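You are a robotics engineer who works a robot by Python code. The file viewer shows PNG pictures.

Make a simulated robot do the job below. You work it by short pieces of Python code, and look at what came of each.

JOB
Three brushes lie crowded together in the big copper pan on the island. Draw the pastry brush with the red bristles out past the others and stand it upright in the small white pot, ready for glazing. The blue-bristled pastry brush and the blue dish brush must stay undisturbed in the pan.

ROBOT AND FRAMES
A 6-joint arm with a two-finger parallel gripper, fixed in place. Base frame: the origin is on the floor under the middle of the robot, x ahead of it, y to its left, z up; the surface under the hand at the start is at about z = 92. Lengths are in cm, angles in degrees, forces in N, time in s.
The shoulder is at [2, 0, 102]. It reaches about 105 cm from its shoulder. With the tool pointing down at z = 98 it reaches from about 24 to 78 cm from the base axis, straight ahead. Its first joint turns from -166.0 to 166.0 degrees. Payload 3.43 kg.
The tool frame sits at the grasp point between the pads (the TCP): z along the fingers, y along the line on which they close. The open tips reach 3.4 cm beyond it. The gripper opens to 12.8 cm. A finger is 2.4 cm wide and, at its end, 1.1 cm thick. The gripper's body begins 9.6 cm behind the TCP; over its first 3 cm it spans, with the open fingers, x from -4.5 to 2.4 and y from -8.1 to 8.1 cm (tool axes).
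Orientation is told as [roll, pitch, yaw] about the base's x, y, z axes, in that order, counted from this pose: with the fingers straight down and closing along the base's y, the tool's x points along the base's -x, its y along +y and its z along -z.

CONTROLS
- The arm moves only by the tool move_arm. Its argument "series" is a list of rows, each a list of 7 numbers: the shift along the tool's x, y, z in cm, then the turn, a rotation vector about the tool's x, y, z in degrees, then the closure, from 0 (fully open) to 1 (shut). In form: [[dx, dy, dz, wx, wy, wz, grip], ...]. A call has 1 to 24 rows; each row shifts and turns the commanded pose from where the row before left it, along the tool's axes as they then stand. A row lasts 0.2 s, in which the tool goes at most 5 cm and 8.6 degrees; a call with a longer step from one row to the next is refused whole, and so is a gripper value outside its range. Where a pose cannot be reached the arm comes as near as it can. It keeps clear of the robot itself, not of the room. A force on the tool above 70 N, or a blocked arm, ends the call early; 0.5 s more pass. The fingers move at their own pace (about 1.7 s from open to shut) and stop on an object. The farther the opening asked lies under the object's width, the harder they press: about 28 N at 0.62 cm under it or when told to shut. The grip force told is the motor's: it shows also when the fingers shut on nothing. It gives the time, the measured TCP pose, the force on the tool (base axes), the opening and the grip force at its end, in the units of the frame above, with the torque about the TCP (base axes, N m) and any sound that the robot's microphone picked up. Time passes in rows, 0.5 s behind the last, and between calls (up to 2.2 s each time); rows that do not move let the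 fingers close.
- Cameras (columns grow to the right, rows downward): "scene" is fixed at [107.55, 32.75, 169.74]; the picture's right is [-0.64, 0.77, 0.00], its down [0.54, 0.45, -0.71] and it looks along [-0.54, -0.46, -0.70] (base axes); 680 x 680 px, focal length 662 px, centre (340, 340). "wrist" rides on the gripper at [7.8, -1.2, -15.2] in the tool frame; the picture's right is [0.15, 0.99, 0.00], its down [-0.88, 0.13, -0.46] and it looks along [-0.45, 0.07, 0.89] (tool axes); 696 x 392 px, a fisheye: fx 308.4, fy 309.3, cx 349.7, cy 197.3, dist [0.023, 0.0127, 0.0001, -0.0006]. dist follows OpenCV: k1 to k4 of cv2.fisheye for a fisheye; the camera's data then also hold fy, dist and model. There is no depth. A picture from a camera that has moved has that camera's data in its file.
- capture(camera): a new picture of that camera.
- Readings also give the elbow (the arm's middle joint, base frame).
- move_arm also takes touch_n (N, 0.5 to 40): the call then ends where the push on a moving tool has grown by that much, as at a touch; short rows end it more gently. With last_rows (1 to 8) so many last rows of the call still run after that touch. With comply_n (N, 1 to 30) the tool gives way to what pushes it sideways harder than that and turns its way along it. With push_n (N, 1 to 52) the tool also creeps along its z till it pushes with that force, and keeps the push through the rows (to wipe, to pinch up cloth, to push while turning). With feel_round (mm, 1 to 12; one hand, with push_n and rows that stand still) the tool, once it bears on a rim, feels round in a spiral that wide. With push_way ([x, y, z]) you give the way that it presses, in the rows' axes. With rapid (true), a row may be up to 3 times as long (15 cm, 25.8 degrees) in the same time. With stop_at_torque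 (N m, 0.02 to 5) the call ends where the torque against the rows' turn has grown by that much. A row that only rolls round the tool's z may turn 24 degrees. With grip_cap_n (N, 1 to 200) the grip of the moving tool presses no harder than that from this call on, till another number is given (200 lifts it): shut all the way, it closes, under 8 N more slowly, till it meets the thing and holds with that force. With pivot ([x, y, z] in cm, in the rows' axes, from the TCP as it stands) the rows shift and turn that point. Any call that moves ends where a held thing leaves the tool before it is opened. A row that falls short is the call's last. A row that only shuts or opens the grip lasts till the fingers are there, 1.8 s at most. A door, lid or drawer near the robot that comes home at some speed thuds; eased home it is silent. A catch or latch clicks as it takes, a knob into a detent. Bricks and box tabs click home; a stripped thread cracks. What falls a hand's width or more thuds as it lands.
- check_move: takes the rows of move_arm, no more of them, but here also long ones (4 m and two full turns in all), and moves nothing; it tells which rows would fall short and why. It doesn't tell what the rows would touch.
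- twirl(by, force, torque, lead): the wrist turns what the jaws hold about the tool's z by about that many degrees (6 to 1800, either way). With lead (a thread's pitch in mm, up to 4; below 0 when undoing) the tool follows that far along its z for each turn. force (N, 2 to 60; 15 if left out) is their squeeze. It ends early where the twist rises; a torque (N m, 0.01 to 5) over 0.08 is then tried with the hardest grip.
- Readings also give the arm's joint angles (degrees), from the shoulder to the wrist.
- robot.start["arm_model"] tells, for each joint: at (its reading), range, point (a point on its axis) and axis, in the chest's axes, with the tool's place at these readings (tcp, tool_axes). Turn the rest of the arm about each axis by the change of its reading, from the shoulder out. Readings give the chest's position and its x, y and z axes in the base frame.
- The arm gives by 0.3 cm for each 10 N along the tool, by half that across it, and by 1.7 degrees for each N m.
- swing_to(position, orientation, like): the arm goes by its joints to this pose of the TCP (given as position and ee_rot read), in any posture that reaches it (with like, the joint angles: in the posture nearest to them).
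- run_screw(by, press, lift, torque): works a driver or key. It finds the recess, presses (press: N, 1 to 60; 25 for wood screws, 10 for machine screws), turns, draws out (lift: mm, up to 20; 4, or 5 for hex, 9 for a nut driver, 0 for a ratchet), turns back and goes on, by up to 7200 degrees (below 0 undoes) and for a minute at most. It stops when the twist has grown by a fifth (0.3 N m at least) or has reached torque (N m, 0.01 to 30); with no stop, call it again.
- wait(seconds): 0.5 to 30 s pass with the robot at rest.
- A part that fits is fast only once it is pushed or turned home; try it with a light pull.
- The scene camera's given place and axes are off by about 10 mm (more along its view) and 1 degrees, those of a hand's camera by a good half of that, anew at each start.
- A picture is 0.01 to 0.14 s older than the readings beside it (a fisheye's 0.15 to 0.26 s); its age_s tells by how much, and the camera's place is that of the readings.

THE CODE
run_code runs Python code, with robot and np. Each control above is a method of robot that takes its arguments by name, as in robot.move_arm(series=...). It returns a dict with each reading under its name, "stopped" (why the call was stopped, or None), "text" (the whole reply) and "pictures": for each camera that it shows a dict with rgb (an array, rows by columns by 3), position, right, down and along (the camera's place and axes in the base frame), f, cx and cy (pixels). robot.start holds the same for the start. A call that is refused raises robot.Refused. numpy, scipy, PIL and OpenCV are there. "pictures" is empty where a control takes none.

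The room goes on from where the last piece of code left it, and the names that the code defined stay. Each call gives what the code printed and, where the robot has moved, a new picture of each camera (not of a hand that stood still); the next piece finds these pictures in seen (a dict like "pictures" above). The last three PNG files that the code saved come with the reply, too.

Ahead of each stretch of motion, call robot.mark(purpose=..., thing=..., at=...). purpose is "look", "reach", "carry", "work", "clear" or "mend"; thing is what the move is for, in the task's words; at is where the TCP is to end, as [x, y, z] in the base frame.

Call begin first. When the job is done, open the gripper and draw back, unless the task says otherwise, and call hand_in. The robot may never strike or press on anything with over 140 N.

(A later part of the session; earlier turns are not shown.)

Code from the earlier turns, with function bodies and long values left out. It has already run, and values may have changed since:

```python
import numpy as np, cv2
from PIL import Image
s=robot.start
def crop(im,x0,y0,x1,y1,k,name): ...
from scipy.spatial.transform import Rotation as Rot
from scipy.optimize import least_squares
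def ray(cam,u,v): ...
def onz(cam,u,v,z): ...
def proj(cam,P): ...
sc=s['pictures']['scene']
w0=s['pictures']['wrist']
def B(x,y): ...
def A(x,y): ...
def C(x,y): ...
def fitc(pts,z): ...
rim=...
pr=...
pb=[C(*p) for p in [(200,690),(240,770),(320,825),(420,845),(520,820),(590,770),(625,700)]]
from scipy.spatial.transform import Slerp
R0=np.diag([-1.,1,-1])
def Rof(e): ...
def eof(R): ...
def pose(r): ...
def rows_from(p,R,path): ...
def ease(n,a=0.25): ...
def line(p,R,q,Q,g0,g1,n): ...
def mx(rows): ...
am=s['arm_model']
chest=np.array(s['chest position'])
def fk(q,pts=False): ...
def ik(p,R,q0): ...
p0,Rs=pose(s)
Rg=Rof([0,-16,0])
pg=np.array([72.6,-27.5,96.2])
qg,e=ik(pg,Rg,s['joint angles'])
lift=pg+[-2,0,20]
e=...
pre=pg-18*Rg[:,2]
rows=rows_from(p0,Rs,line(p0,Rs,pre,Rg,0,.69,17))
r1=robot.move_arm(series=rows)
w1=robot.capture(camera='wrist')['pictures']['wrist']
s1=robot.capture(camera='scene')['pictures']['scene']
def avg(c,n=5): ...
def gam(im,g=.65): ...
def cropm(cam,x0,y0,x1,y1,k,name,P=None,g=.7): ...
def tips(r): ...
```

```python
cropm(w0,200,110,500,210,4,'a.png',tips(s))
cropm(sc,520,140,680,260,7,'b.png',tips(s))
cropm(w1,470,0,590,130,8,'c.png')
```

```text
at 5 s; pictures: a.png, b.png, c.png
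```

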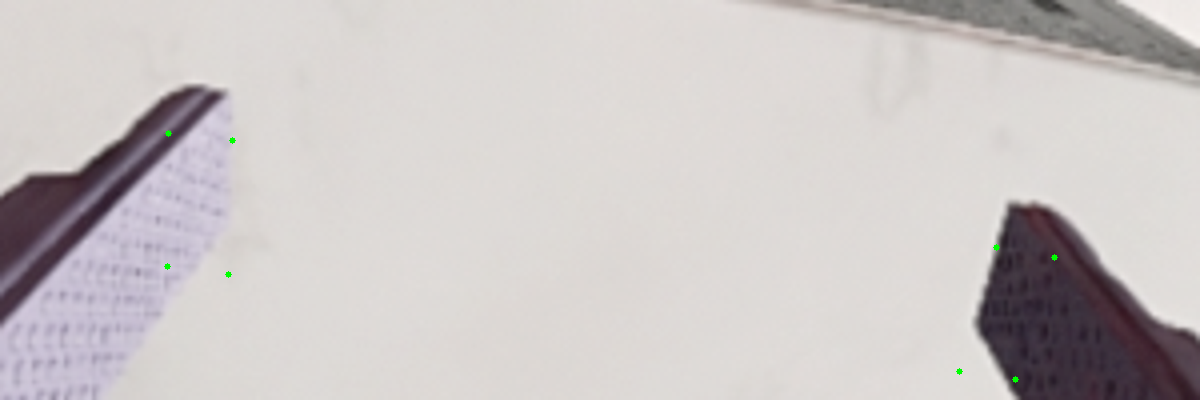

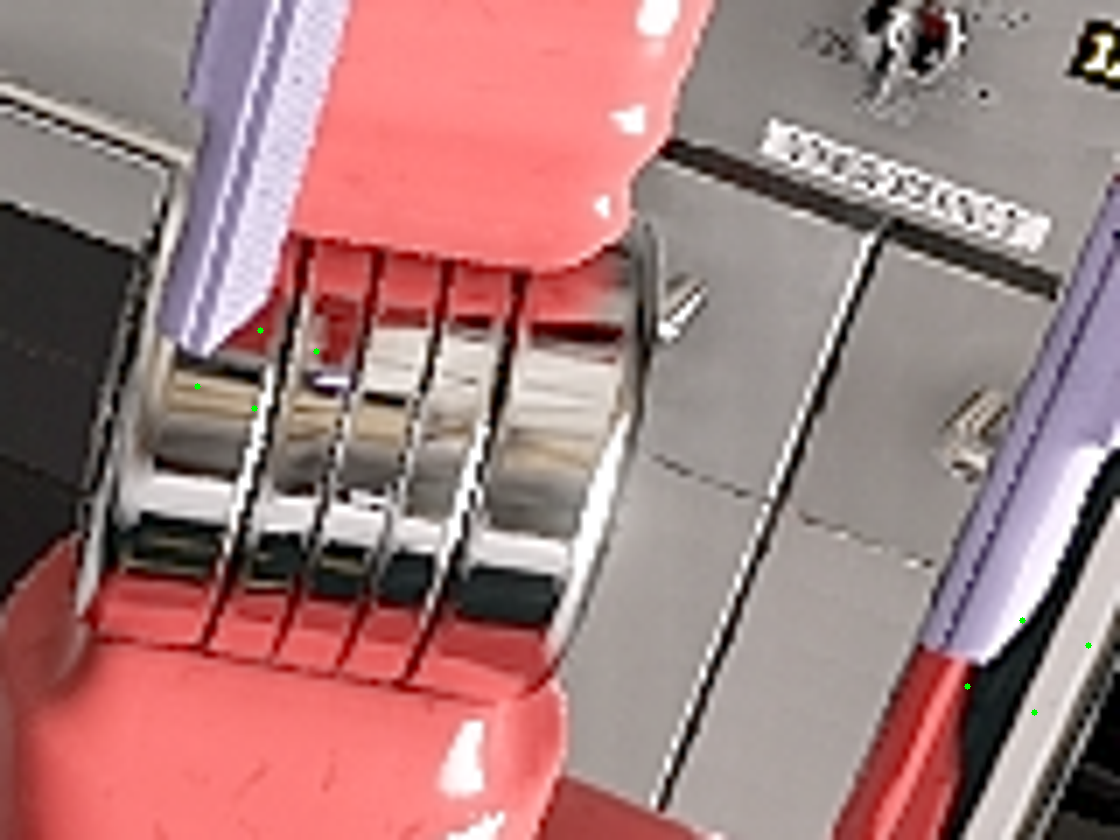

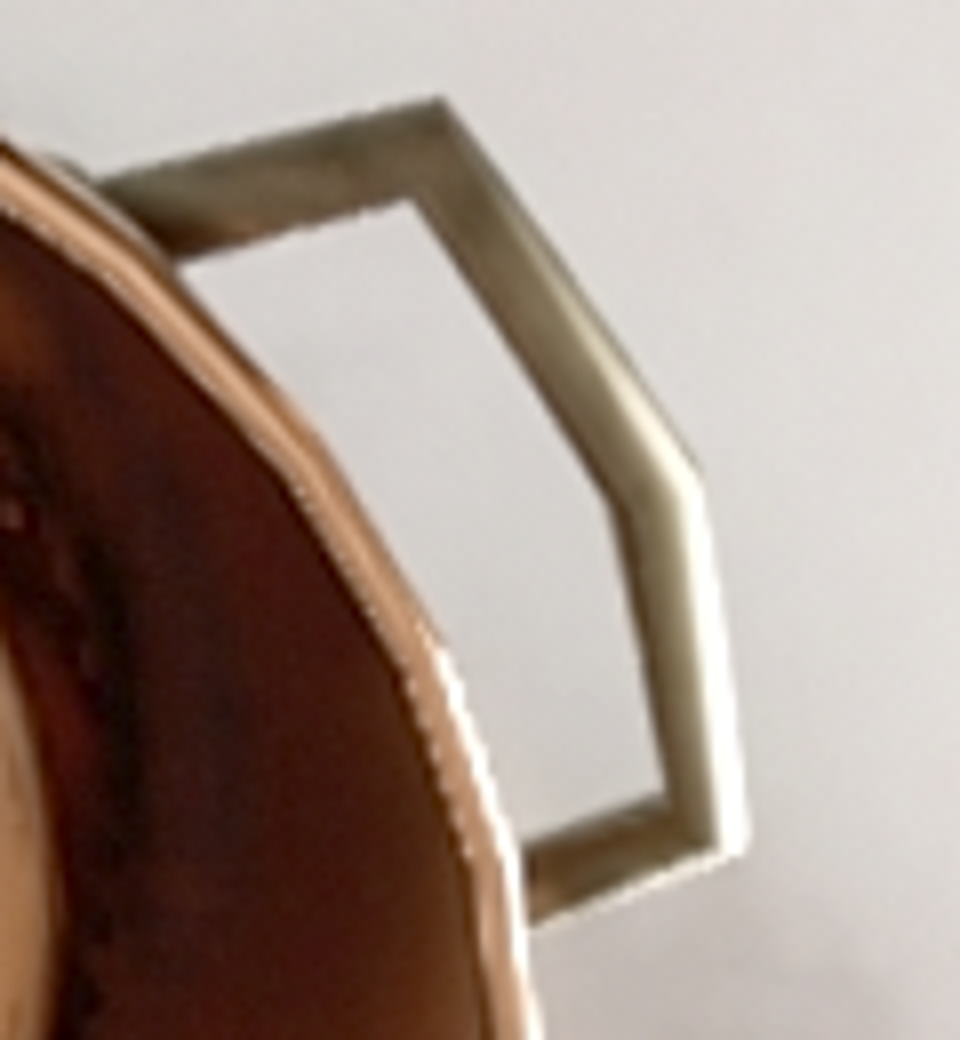

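```python
def U(x0,y0,k): return lambda x,y:(x0+x/k-.5,y0+y/k-.5)
views={'s':(sc,None),'w0':(w0,s),'w1':(w1,r1)}
def corr(cam,r,x):
    c=dict(cam)
    if r is None: d=x[0:3];M=Rot.from_rotvec(x[3:6],degrees=True).as_matrix()
    else:
        p,R=pose(r);d=R@x[6:9];M=Rot.from_rotvec(R@x[9:12],degrees=True).as_matrix()
    c['position']=cam['position']+d
    for k in('right','down','along'):c[k]=M@cam[k]
    return c
a0=U(200,110,4);a1=U(280,20,6);b0=U(520,140,7);b1=U(130,110,6);c1=U(560,135,10);h1=U(470,0,8);f2=U(0,0,2)
# (view, reading, side, x sign, outer, px)
known=[('w0',s,-1,1,0,a0(231,92)),('w0',s,-1,-1,0,a0(230,220)),('w0',s,1,1,0,a0(1009,202)),('w0',s,1,-1,0,a0(975,322)),
('w1',r1,-1,1,0,a1(264,724)),('w1',r1,1,1,0,a1(657,784)),
('s',s,-1,-1,0,b0(210,355)),('s',s,-1,1,0,b0(270,298)),('s',s,1,-1,0,b0(922,645)),('s',s,1,-1,1,b0(980,665)),
('s',r1,-1,-1,0,b1(203,1037)),('s',r1,-1,1,0,b1(283,1008)),('s',r1,1,-1,1,b1(357,1136)),('s',r1,1,1,1,b1(438,1106)),('s',r1,1,-1,0,b1(324,1118))]
pts={'redhole':[('s',B(396,821)),('w1',a1(455,1006))],'ferL':[('s',B(818,430)),('w1',a1(474,457))],'ferR':[('s',B(905,490)),('w1',a1(647,486))],
'fer2L':[('s',B(860,400)),('w1',a1(480,396))],'fer2R':[('s',B(942,458)),('w1',a1(660,424))],
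'tipL':[('s',B(980,305)),('w1',a1(512,185))],'tipR':[('s',B(1070,370)),('w1',a1(707,208))],
'bluehole':[('s',B(1149,450)),('w1',a1(888,276))],'dishneck':[('s',B(850,185)),('w1',a1(285,228))],
'h1':[('s',A(1201,291)),('w1',h1(443,96))],'h1i':[('s',A(1190,322)),('w1',h1(412,203))],'h2':[('s',A(1229,385)),('w1',h1(652,495))],'h3i':[('s',A(1208,480)),('w1',h1(664,795))],
'clothrim':[('s',A(567,105)),('w1',f2(402,148))],'clothc':[('s',A(645,275)),('w1',f2(521,107))],'clotht':[('s',A(430,84)),('w1',f2(234,27)),('w0',U(30,170,6)(168,102))],'clotht2':[('s',A(68,250)),('w1',f2(254,246))]}
circ={'potrim':[('s',p) for p in pr]+[('w1',c1(*p)) for p in [(700,497),(765,530),(787,600),(735,720),(640,810),(530,862),(430,858),(378,790),(410,690),(490,590),(590,525)]],
'potbase':[('s',p) for p in pb]+[('w1',c1(*p)) for p in [(380,150),(300,172),(220,230),(165,310),(148,370)]],
'panrim':[('s',p) for p in rim]+[('w1',f2(*p)) for p in [(410,135),(470,60),(550,8),(900,8),(970,62),(1030,145),(1068,260),(1050,360),(990,445),(935,495)]]}
def tri(obs):
    Aa=np.zeros((3,3));b=np.zeros(3)
    for o,d in obs:
        M=np.eye(3)-np.outer(d,d);Aa+=M;b+=M@o
    return np.linalg.solve(Aa,b)
def solve(extra=None):
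    names=list(pts)
    x0=np.r_[np.zeros(12),3.4,1.2,74.7,10.3,100.4,3.7,92,3.5,75,-29,102,18.5,np.concatenate([tri([ray(views[v][0],*p) for v,p in pts[n]]) for n in names])]
    def f(x):
        cs={k:corr(*v,x) for k,v in views.items()}
        res=[x[:3]/1,x[3:6]/.8,x[6:9]/.5,x[9:12]/.5,[(x[12]-3.35)/.1,(x[13]-1.17)/.05,(x[18]-92)/.4]]
        for v,r,sg,xs,ou,px in known:
            p,R=pose(r);res.append((proj(cs[v],p+R@[xs*x[13],sg*(r['finger_gap']/2+ou*1.05),x[12]])[0]-px)/.8)
        P={n:x[24+3*i:27+3*i] for i,n in enumerate(names)}
        for n in names:
            for v,px in pts[n]:res.append((proj(cs[v],P[n])[0]-px)/.9)
        for n in('clotht','clotht2'):res.append([(P[n][2]-x[18]-.2)/.3])
        for n,(cx,cy,z,r,sg) in dict(potrim=(*x[14:18],.12),potbase=(*x[14:16],*x[18:20],.2),panrim=(*x[20:24],.3)).items():
            res.append([(np.linalg.norm(onz(cs[v],*p,z)[:2]-[cx,cy])-r)/sg for v,p in circ[n]])
        if extra: res.append(extra(x,P))
        return np.concatenate(res)
    r=least_squares(f,x0,loss='soft_l1');x=r.x;sd=np.sqrt(np.diag(np.linalg.inv(r.jac.T@r.jac)))
    print('rms',np.std(r.fun),abs(r.fun).max());print('scene',x[:6],'wrist',x[6:12],x[12:14]);print('pot',x[14:20],sd[14:20]);print('pan',x[20:24])
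    P={n:x[24+3*i:27+3*i] for i,n in enumerate(names)}
    for i,n in enumerate(names):print(n,P[n],sd[24+3*i:27+3*i])
    return x,P
X,P=solve()
```

```text
rms 0.5089904242295166 1.7640884292899548
scene [-0.64  0.24  0.49  1.03 -0.59  0.07] wrist [-0.88  0.28 -0.15  0.64  0.11  0.13] [3.34 1.13]
pot [ 74.94  11.87 100.43   3.71  91.9    3.48] [0.12 0.09 0.17 0.03 0.2  0.11]
pan [ 75.93 -26.11 102.59  17.87]
redhole [ 85.52 -25.28  93.07] [0.15 0.14 0.22]
ferL [ 71.37 -26.94  93.26] [0.13 0.11 0.22]
ferR [ 71.33 -23.58  93.46] [0.13 0.11 0.21]
fer2L [ 70.07 -27.    93.25] [0.14 0.13 0.23]
fer2R [ 70.01 -23.62  93.47] [0.13 0.1  0.22]
tipL [ 65.85 -27.08  93.26] [0.13 0.12 0.24]
tipR [ 65.73 -23.58  93.15] [0.12 0.1  0.23]
bluehole [ 66.32 -20.03  93.21] [0.12 0.1  0.22]
dishneck [ 66.49 -30.83  95.77] [0.13 0.11 0.23]
h1 [ 57.18 -15.8  102.35] [0.1  0.1  0.19]
h1i [ 58.33 -15.44 101.81] [0.09 0.1  0.18]
h2 [ 60.28 -11.82 102.46] [0.1  0.11 0.17]
h3i [ 63.66  -9.64 101.96] [0.1  0.11 0.16]
clothrim [ 66.31 -40.89 103.33] [0.12 0.17 0.24]
clothc [ 66.57 -37.73  96.27] [0.13 0.14 0.25]
clotht [ 62.6  -59.02  92.02] [0.2  0.32 0.28]
clotht2 [ 79.27 -61.55  92.14] [0.21 0.28 0.24]
at 5 s; pictures: none, as the robot has not moved
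```

```python
cw=corr(w1,r1,X)
for l,r_ in [((497,470),(617,487)),((487,580),(580,590)),((476,680),(553,690)),((460,780),(537,790)),((440,900),(510,908)),((422,990),(492,998))]:
    print(onz(cw,*a1(*l),93),onz(cw,*a1(*r_),93))
print('dish',onz(cw,*a1(297,550),95),onz(cw,*a1(288,680),94.6),'blue',onz(cw,*a1(760,580),93),onz(cw,*a1(715,740),93))
tipc=np.array([74.5,-25.28,92.65]); pg=tipc-3.35*Rg[:,2]; print(pg)
q=pg-5*Rg[:,2]
p,R=pose(r1)
path=[]
for u in ease(9,.35):
    a=p+(q-p)*u; a[1]=p[1]+(q[1]-p[1])*(1-(1-u)**2); path.append((a,Rg,.69))
rows=rows_from(p,R,path);print(mx(rows))
robot.mark(purpose='reach',thing='pastry brush with the red bristles',at=[float(x) for x in pg])
r2=robot.move_arm(series=rows);print(r2['text'],q)
w2=robot.capture(camera='wrist')['pictures']['wrist'];s2=robot.capture(camera='scene')['pictures']['scene']
cropm(corr(w2,r2,X),250,0,490,220,5,'a.png',np.vstack([tips(r2),list(P.values())]))
cropm(corr(s2,None,X),50,270,270,480,5,'b.png',tips(r2))
```

```text
[ 71.72 -26.47  93.  ] [ 71.67 -24.09  93.  ]
[ 74.17 -26.28  93.  ] [ 74.07 -24.39  93.  ]
[ 76.55 -26.14  93.  ] [ 76.51 -24.51  93.  ]
[ 79.1  -26.09  93.  ] [ 79.07 -24.4   93.  ]
[ 82.44 -26.05  93.  ] [ 82.38 -24.44  93.  ]
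[ 85.19 -26.09  93.  ] [ 85.13 -24.4   93.  ]
dish [ 73.06 -30.05  95.  ] [ 76.21 -29.96  94.6 ] blue [ 73.16 -20.85  93.  ] [ 77.1  -20.87  93.  ]
[ 73.58 -25.28  95.87]
(np.float64(2.0512534871181165), np.float64(0.10000000000000003))
clock: 6.8
position: [72.37, -25.55, 100.68]
ee_rot: [0.2, -16.1, 0.0]
contact_force: [1.0, 0.3, -0.6]
moment: [-0.02, 0.01, 0.01]
finger_gap: 4.14
grasp_force: 0.1
joint angles: [22.0, 39.4, 0.0, 63.8, 7.1, 62.1, -24.6]
elbow: [28.16, -10.84, 130.04]
joints allow a turn about the tool's z of: [190.0, -140.0]
chest position: [0.05, -0.02, 101.84]
chest axes: [[1.0, 0.0, -0.0005], [0.0, 1.0, 0.0], [0.0005, 0.0, 1.0]] [ 72.2  -25.28 100.68]
at 7 s; pictures: scene, wrist, a.png, b.png
```

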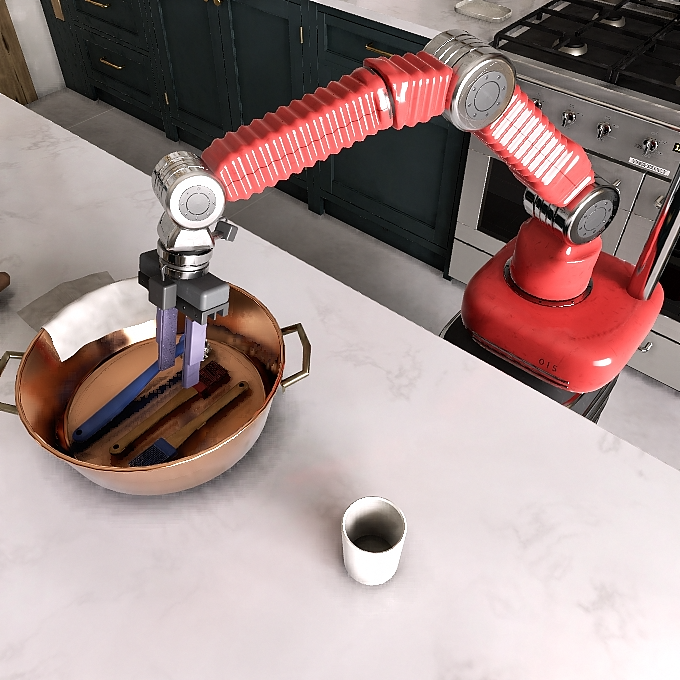

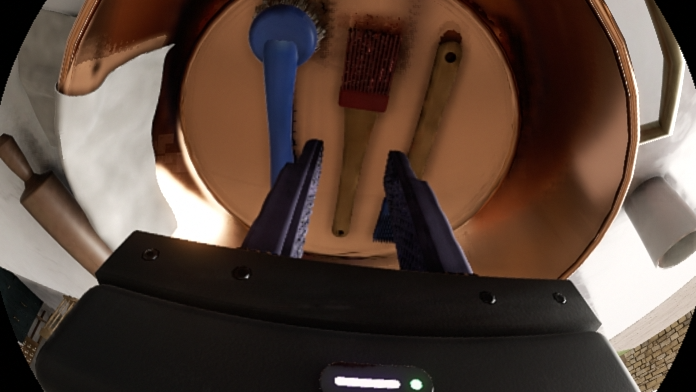

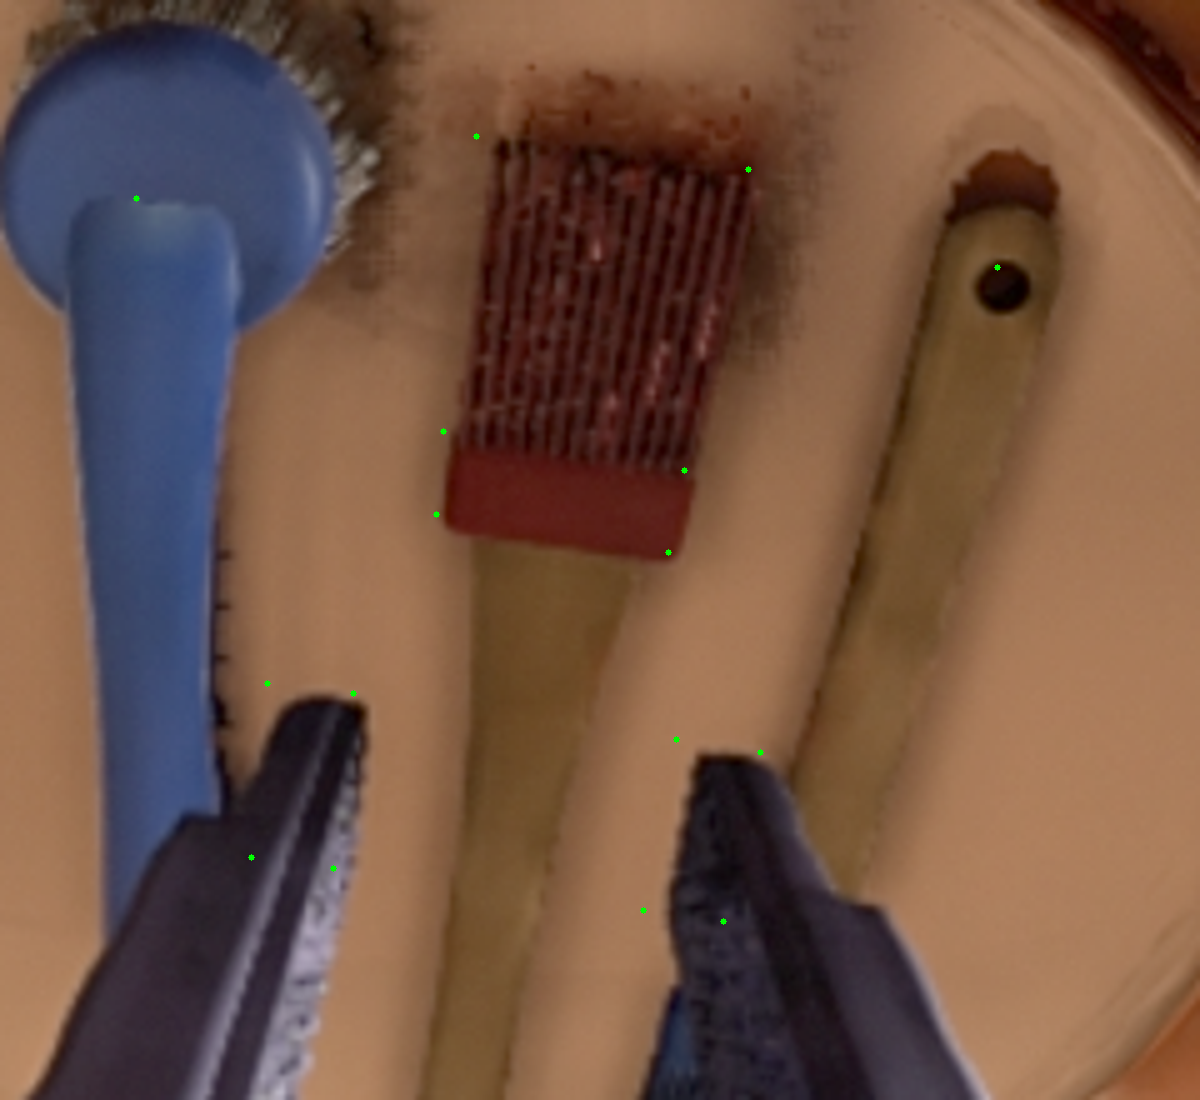

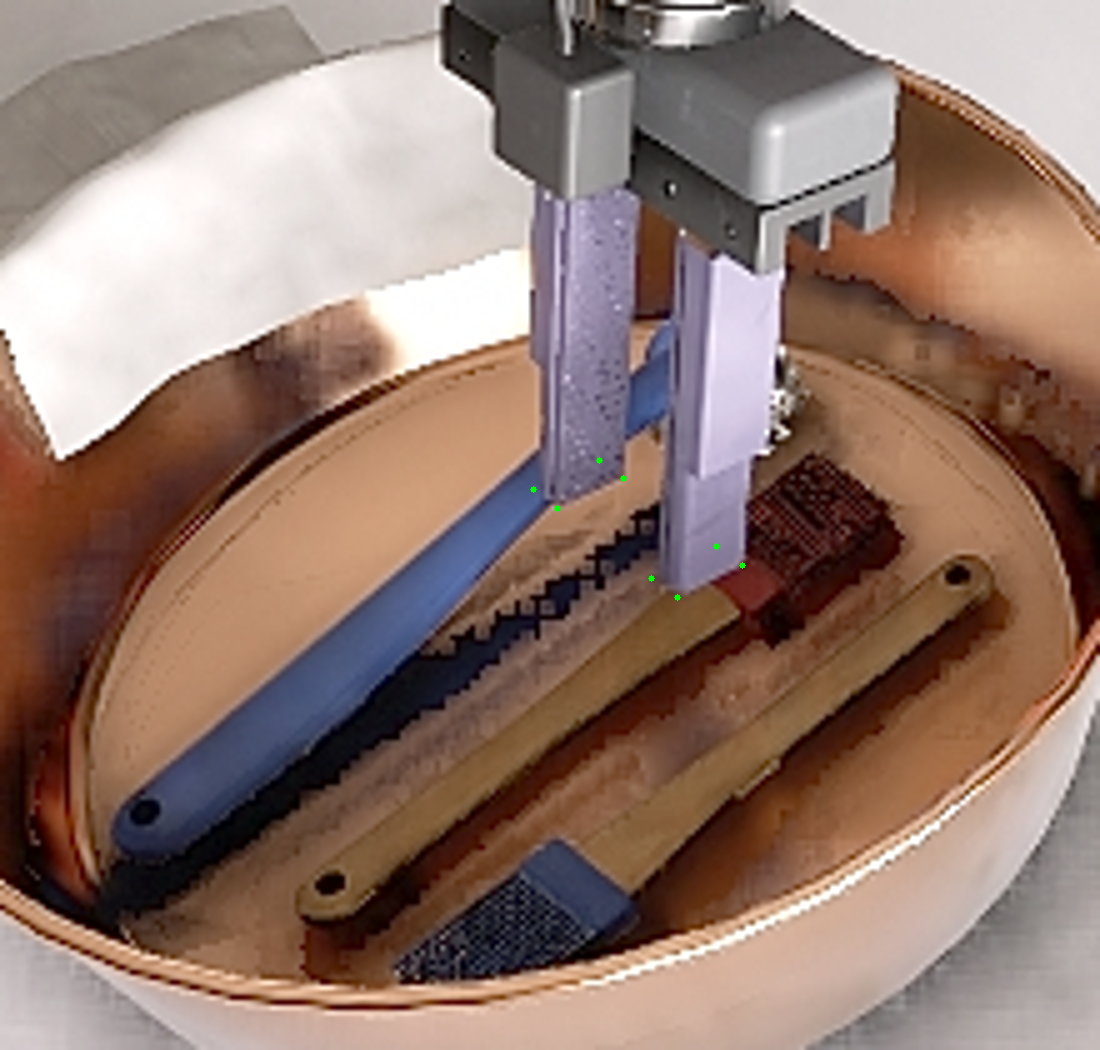

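```python
for w,r in((w0,s),(w1,r1),(w2,r2)):
    p,R=pose(r);print(R.T@(w['position']-p),np.round(R.T@w['along'],4).tolist(),np.round(R.T@w['right'],4).tolist(),fk(r['joint angles'])[0],p)
Cs=[];ts=[]
for w,r in((w0,s),(w1,r1),(w2,r2)):
    p,R=pose(r);ts.append(R.T@(w['position']-p));Cs.append(R.T@np.c_[w['right'],w['down'],w['along']])
tc=np.mean(ts,0);Cc=Rot.from_matrix(Cs).mean().as_matrix()
def viacam(w,r):
    R=Rot.from_matrix(np.c_[w['right'],w['down'],w['along']]@Cc.T).as_matrix()
    return dict(position=w['position']-R@tc,ee_rot=eof(R),finger_gap=r['finger_gap'])
for w,r in((w0,s),(w1,r1),(w2,r2)):print(viacam(w,r))
v0,v1,v2=viacam(w0,s),viacam(w1,r1),viacam(w2,r2)
known=[(k[0],v0 if k[1] is s else v1,*k[2:]) for k in known]
views.update(w0=(w0,v0),w1=(w1,v1),w2=(w2,v2))
a2=U(250,0,5);b2=U(50,270,5)
known+=[('w2',v2,-1,1,0,a2(367,706)),('w2',v2,1,1,0,a2(697,754)),('w2',v2,1,-1,0,a2(668,910)),('s',v2,-1,-1,0,b2(562,502)),('s',v2,-1,1,0,b2(625,473)),('s',v2,1,-1,1,b2(682,592)),('s',v2,1,1,1,b2(745,563))]
for n,px in dict(ferL=(441,529),ferR=(680,562),fer2L=(452,446),fer2R=(695,478),tipL=(497,145),tipR=(757,178),bluehole=(1003,286)).items():pts[n].append(('w2',a2(*px)))
pts['redhole'].append(('w2',(340.5,231)));pts['clothc'].append(('w2',(174.5,43.5)))
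X,P=solve()
cw=corr(w2,v2,X)
for l,r_ in [((472,545),(641,565)),((472,650),(605,665)),((468,760),(572,770)),((455,870),(550,880)),((438,980),(528,990)),((422,1085),(507,1095))]:
    print(onz(cw,*a2(*l),93),onz(cw,*a2(*r_),93))
```

```text
[  7.8   -1.34 -15.33] [-0.452, 0.0672, 0.8895] [0.1463, 0.9893, -0.0003] [ 35.1   14.22 127.96] [ 35.06  14.25 127.87]
[  7.74  -1.4  -15.42] [-0.4512, 0.0685, 0.8898] [0.1475, 0.9891, -0.0013] [ 67.47 -27.33 113.73] [ 67.52 -27.23 113.46]
[  7.66  -1.12 -15.19] [-0.4496, 0.0682, 0.8906] [0.1454, 0.9894, -0.0025] [ 72.38 -25.51 100.86] [ 72.37 -25.55 100.68]
{'position': array([ 35.01,  14.18, 127.9 ]), 'ee_rot': array([-0.15,  0.03, -0.  ]), 'finger_gap': 12.82}
{'position': array([ 67.49, -27.33, 113.56]), 'ee_rot': array([ -0.12, -16.02,   0.07]), 'finger_gap': 4.14}
{'position': array([ 72.46, -25.38, 100.57]), 'ee_rot': array([  0.27, -16.01,  -0.06]), 'finger_gap': 4.14}
rms 0.6815975439466333 2.0006671321226577
scene [-1.13  0.2   1.04  1.25 -0.98  0.24] wrist [-0.71  0.04 -0.05  0.25 -0.39  0.03] [3.35 1.13]
pot [ 74.96  11.99 100.6    3.73  92.     3.46] [0.11 0.09 0.14 0.03 0.19 0.11]
pan [ 76.05 -26.07 102.63  17.88]
redhole [ 85.66 -25.14  93.02] [0.15 0.11 0.2 ]
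ferL [ 71.58 -26.93  93.24] [0.1  0.06 0.2 ]
ferR [ 71.48 -23.5   93.43] [0.09 0.07 0.19]
fer2L [ 70.27 -26.95  93.23] [0.1  0.06 0.21]
fer2R [ 70.14 -23.55  93.42] [0.09 0.06 0.19]
tipL [ 65.97 -26.93  93.21] [0.08 0.07 0.23]
tipR [ 65.86 -23.55  93.06] [0.08 0.06 0.21]
bluehole [ 66.52 -20.    93.18] [0.08 0.07 0.2 ]
dishneck [ 66.64 -30.84  95.65] [0.11 0.11 0.23]
h1 [ 57.2  -15.85 102.21] [0.09 0.1  0.18]
h1i [ 58.36 -15.48 101.68] [0.09 0.1  0.18]
h2 [ 60.3  -11.84 102.37] [0.09 0.11 0.17]
h3i [ 63.68  -9.64 101.91] [0.1  0.1  0.16]
clothrim [ 66.42 -40.97 103.18] [0.12 0.17 0.25]
clothc [ 66.87 -37.64  95.97] [0.12 0.19 0.35]
clotht [ 62.88 -58.87  91.94] [0.16 0.3  0.31]
clotht2 [ 79.55 -61.44  92.09] [0.19 0.26 0.24]
[ 71.92 -26.46  93.  ] [ 71.84 -23.96  93.  ]
[ 73.71 -26.23  93.  ] [ 73.64 -24.17  93.  ]
[ 75.76 -26.03  93.  ] [ 75.67 -24.34  93.  ]
[ 78.06 -25.96  93.  ] [ 78.   -24.33  93.  ]
[ 80.65 -25.96  93.  ] [ 80.61 -24.31  93.  ]
[ 83.48 -25.95  93.  ] [ 83.46 -24.29  93.  ]
at 7 s; pictures: none, as the robot has not moved
```

```python
cp=np.array([72.4,-25.48,100.65]);cR=Rof([.15,-16.05,0])
tipc=np.array([75.4,-25.18,92.6]); pg=tipc-3.35*Rg[:,2]
q=pg+[0,0,.55]
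path=[]
for u in np.arange(1,11)/10:
    a=cp+(q-cp)*u; a[1]=cp[1]+(q[1]-cp[1])*(1-(1-u)**2); path.append((a,Rg,.72))
for i in range(1,10): path.append((q-[0,0,.11*i],Rg,.72))
rows=rows_from(cp,cR,path);print(mx(rows),pg)
r3=robot.move_arm(series=rows,touch_n=3);print(r3['text'])
w3=robot.capture(camera='wrist')['pictures']['wrist'];s3=robot.capture(camera='scene')['pictures']['scene']
v3=viacam(w3,r3);print(v3)
cropm(corr(w3,v3,X),250,0,490,260,4,'a.png',np.vstack([tips(v3),list(P.values())]))
cropm(corr(s3,None,X),100,340,260,480,7,'b.png')
```

```text
(np.float64(0.47910008272987925), np.float64(0.15811387849302116)) [ 74.48 -25.18  95.82]
clock: 10.7
position: [74.31, -25.25, 95.97]
ee_rot: [0.3, -16.0, -0.1]
contact_force: [-0.2, -0.3, 0.5]
moment: [-0.01, 0.02, -0.02]
finger_gap: 3.62
grasp_force: 0.0
joint angles: [21.1, 43.9, 0.0, 62.7, 7.0, 58.7, -24.0]
elbow: [30.36, -10.92, 127.75]
joints allow a turn about the tool's z of: [190.0, -140.0]
chest position: [0.04, -0.02, 101.84]
chest axes: [[1.0, 0.0, -0.0004], [0.0, 1.0, 0.0], [0.0004, 0.0, 1.0]]
stopped in row 17: the force on the tool changed by as much as was asked; the commanded pose now lies on the row's line, as far along as the tool got
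{'position': array([ 74.47, -25.18,  95.96]), 'ee_rot': array([  0.28, -16.03,  -0.01]), 'finger_gap': 3.62}
at 11 s; pictures: scene, wrist, a.png, b.png
```

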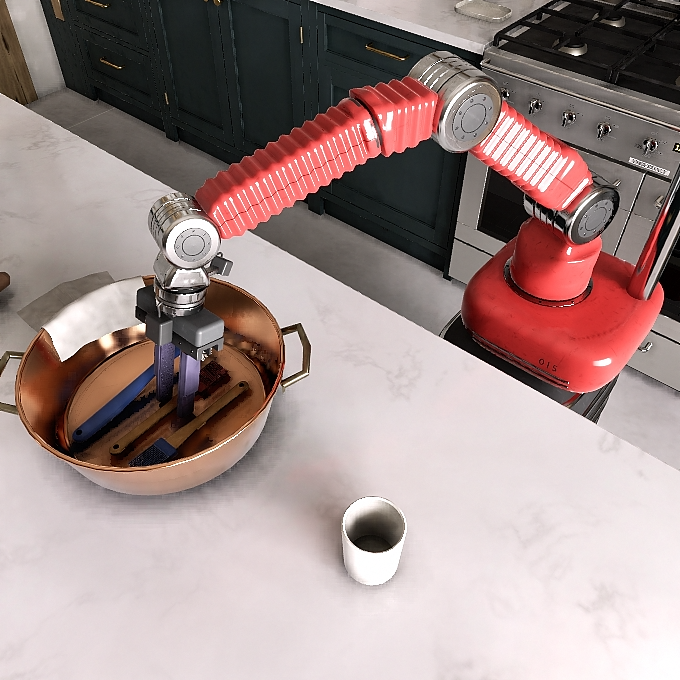

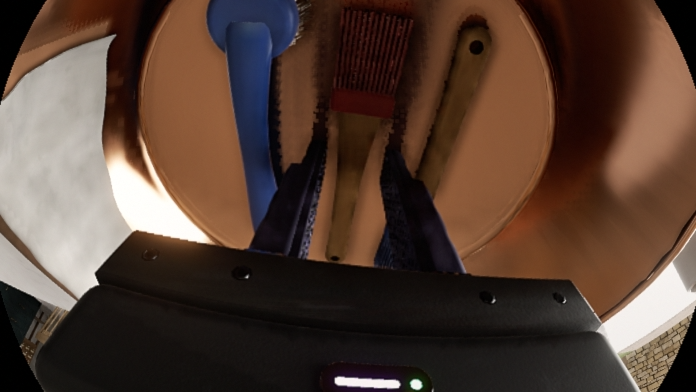

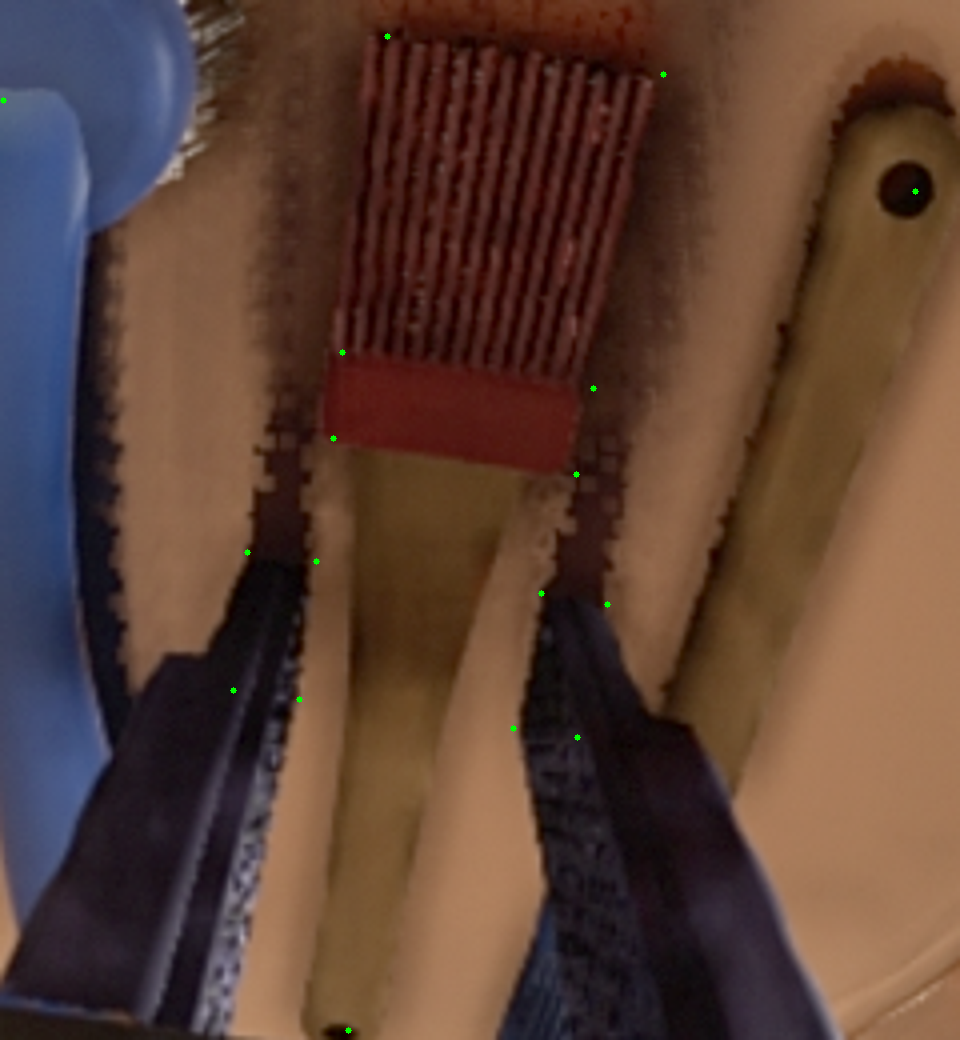

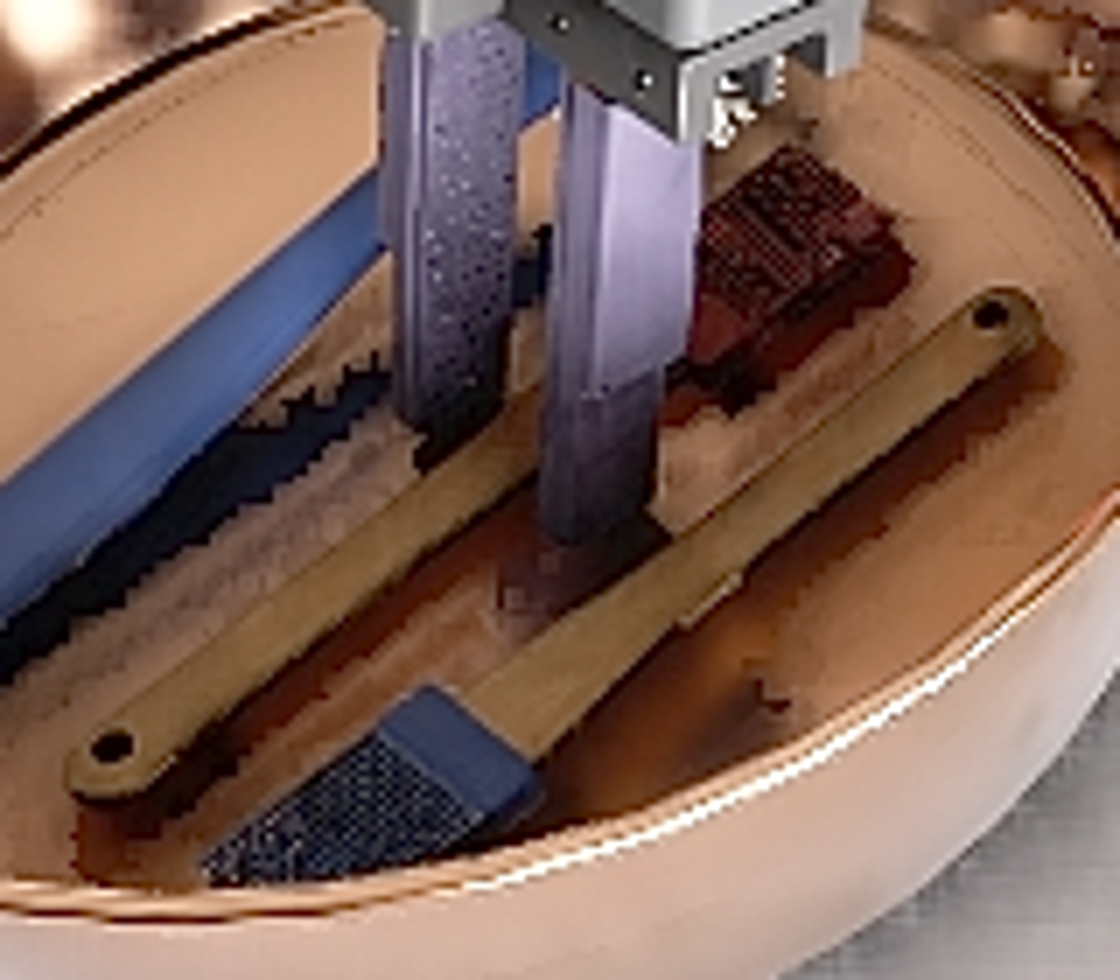

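```python
cp=np.array([74.43,-25.2,95.96]);cR=Rg
q=cp+[0,-.13,.06]
rows=rows_from(cp,cR,[(q,Rg,.74),(q,Rg,1),(q,Rg,1)]);cp=q
r4=robot.move_arm(series=rows);print(r4['text'])
w4=robot.capture(camera='wrist')['pictures']['wrist'];s4=robot.capture(camera='scene')['pictures']['scene']
v4=viacam(w4,r4);print(v4)
cropm(corr(w4,v4,X),250,0,490,270,4,'a.png',np.vstack([list(P.values())]))
cropm(corr(s4,None,X),100,340,260,480,7,'b.png')
```

```text
clock: 11.7
position: [74.37, -25.26, 96.01]
ee_rot: [0.3, -16.0, -0.1]
contact_force: [-0.4, 0.6, 0.9]
mean force: [0.59, -0.38, -0.13]
moment: [-0.01, -0.01, 0.0]
finger_gap: 2.06
grasp_force: 28.5
joint angles: [21.2, 44.0, 0.0, 62.3, 7.0, 58.9, -24.1]
elbow: [30.48, -10.86, 127.89]
joints allow a turn about the tool's z of: [190.0, -140.0]
chest position: [0.05, -0.02, 101.84]
chest axes: [[1.0, 0.0, -0.0005], [0.0, 1.0, 0.0], [0.0005, 0.0, 1.0]]
{'position': array([ 74.47, -25.1 ,  96.05]), 'ee_rot': array([  0.25, -16.  ,   0.02]), 'finger_gap': 2.06}
at 12 s; pictures: scene, wrist, a.png, b.png
```

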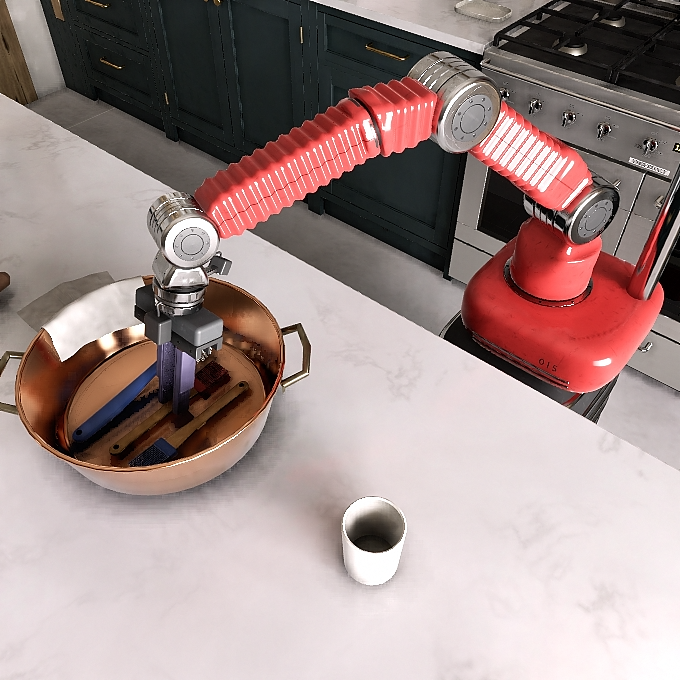

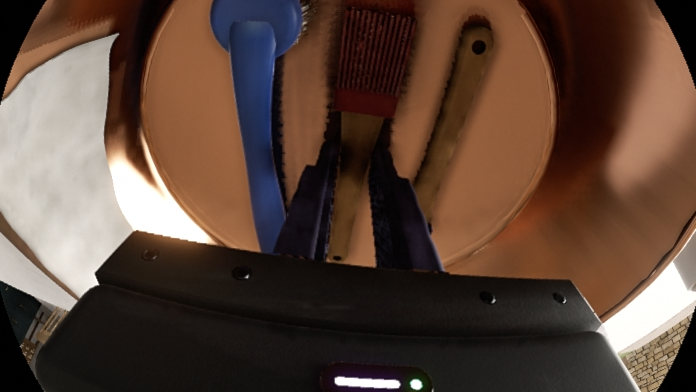

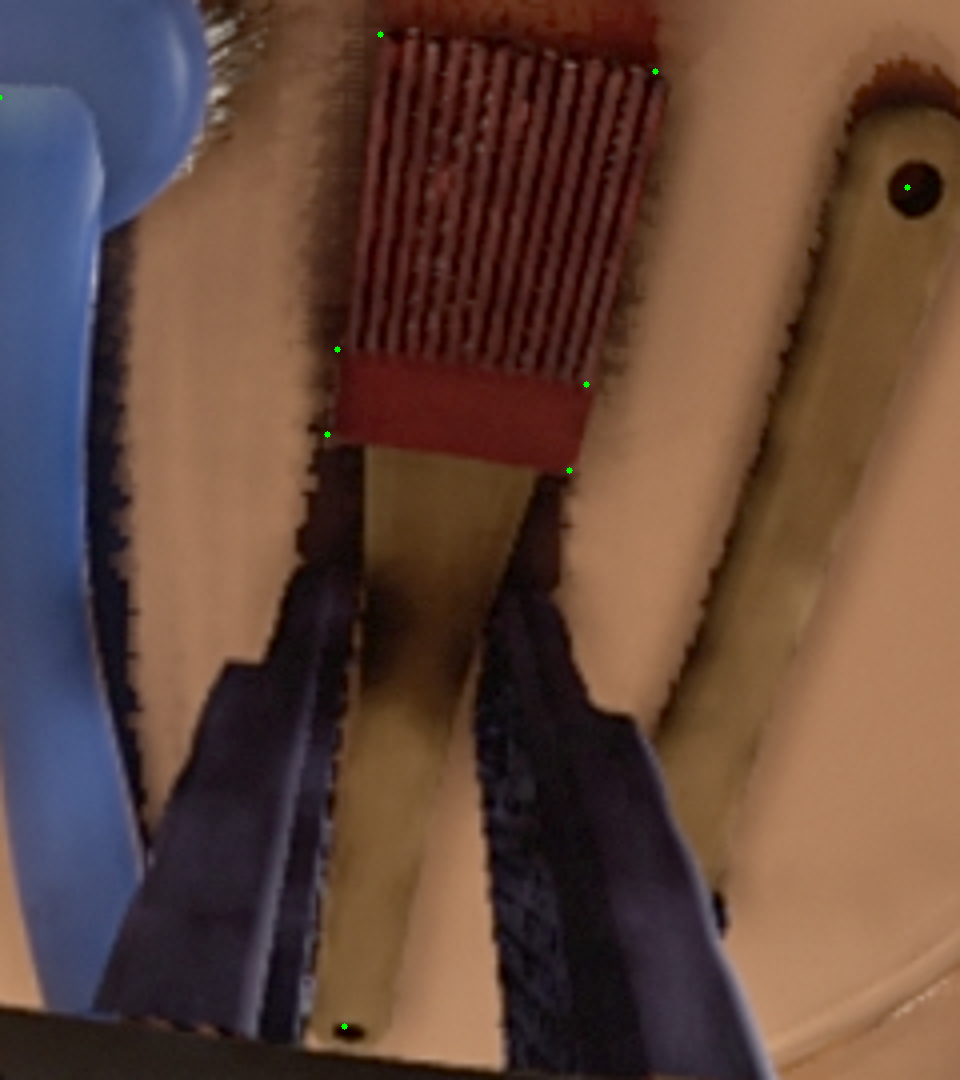

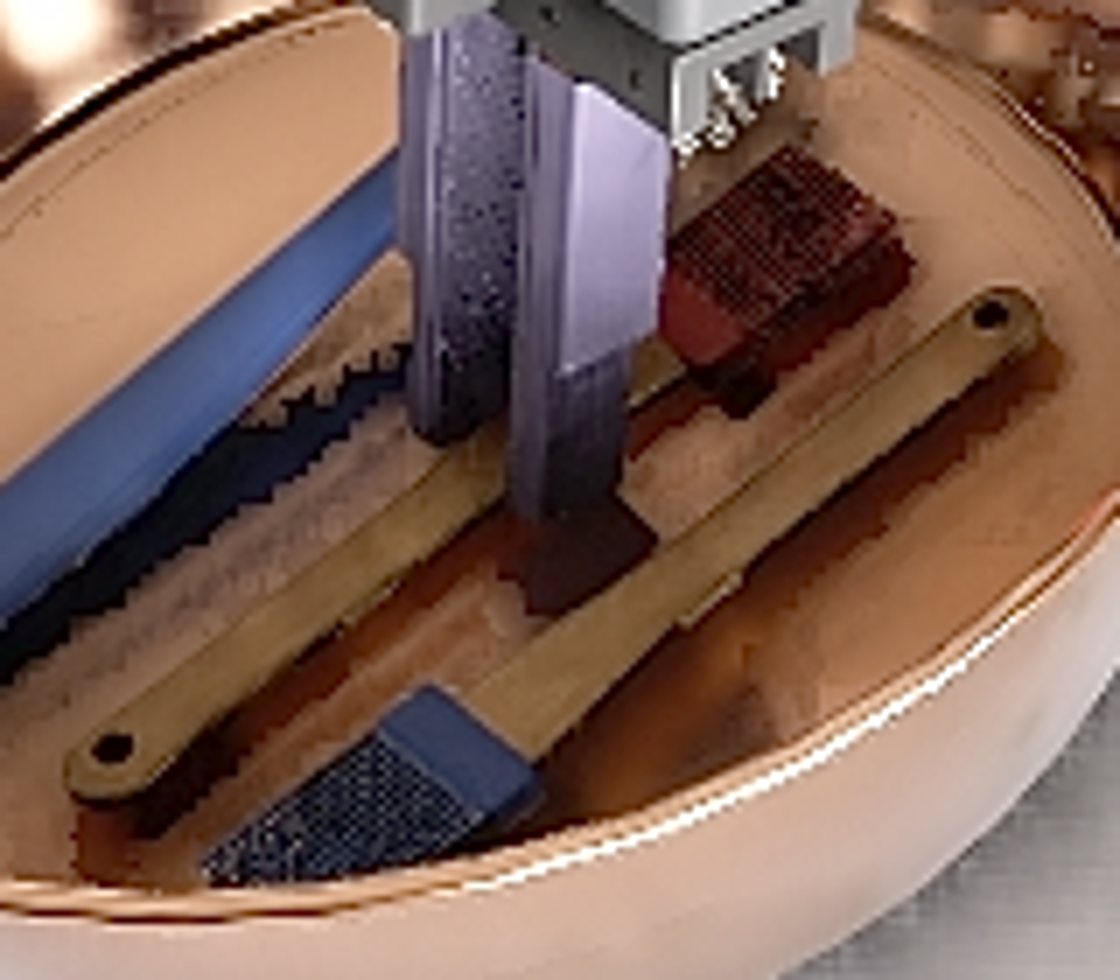

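```python
pgr=np.array([74.42,-25.3,96.02]);Rgr=Rof([.27,-16,-.05])
robot.mark(purpose='carry',thing='pastry brush with the red bristles',at=[75.0,12.0,105.5])
q=cp+[0,0,7]
rows=rows_from(cp,cR,line(cp,cR,q,Rg,1,1,7));cp=q
r5=robot.move_arm(series=rows);print(r5['text'])
w5=robot.capture(camera='wrist')['pictures']['wrist'];s5=robot.capture(camera='scene')['pictures']['scene']
v5=viacam(w5,r5);print(v5)
bn=['redhole','ferL','ferR','fer2L','fer2R','tipL','tipR']
Bt=np.array([Rgr.T@(P[n]-pgr) for n in bn])
def held(v): p,R=pose(v);return p+Bt@R.T
cropm(corr(w5,v5,X),250,0,490,270,4,'a.png',held(v5))
cropm(corr(s5,None,X),70,310,260,480,6,'b.png',held(v5))
```

```text
clock: 13.4
position: [74.59, -25.18, 103.09]
ee_rot: [0.3, -16.0, -0.1]
contact_force: [-0.2, 0.1, -1.0]
moment: [0.0, -0.01, 0.05]
finger_gap: 2.06
grasp_force: 28.0
joint angles: [21.2, 42.7, 0.0, 54.6, 6.5, 67.9, -22.9]
elbow: [29.9, -10.69, 128.68]
joints allow a turn about the tool's z of: [190.0, -150.0]
chest position: [0.05, -0.02, 101.84]
chest axes: [[1.0, 0.0, -0.0005], [0.0, 1.0, 0.0], [0.0005, 0.0, 1.0]]
{'position': array([ 74.65, -25.12, 103.19]), 'ee_rot': array([  0.2 , -16.14,  -0.05]), 'finger_gap': 2.06}
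at 13 s; pictures: scene, wrist, a.png, b.png
```

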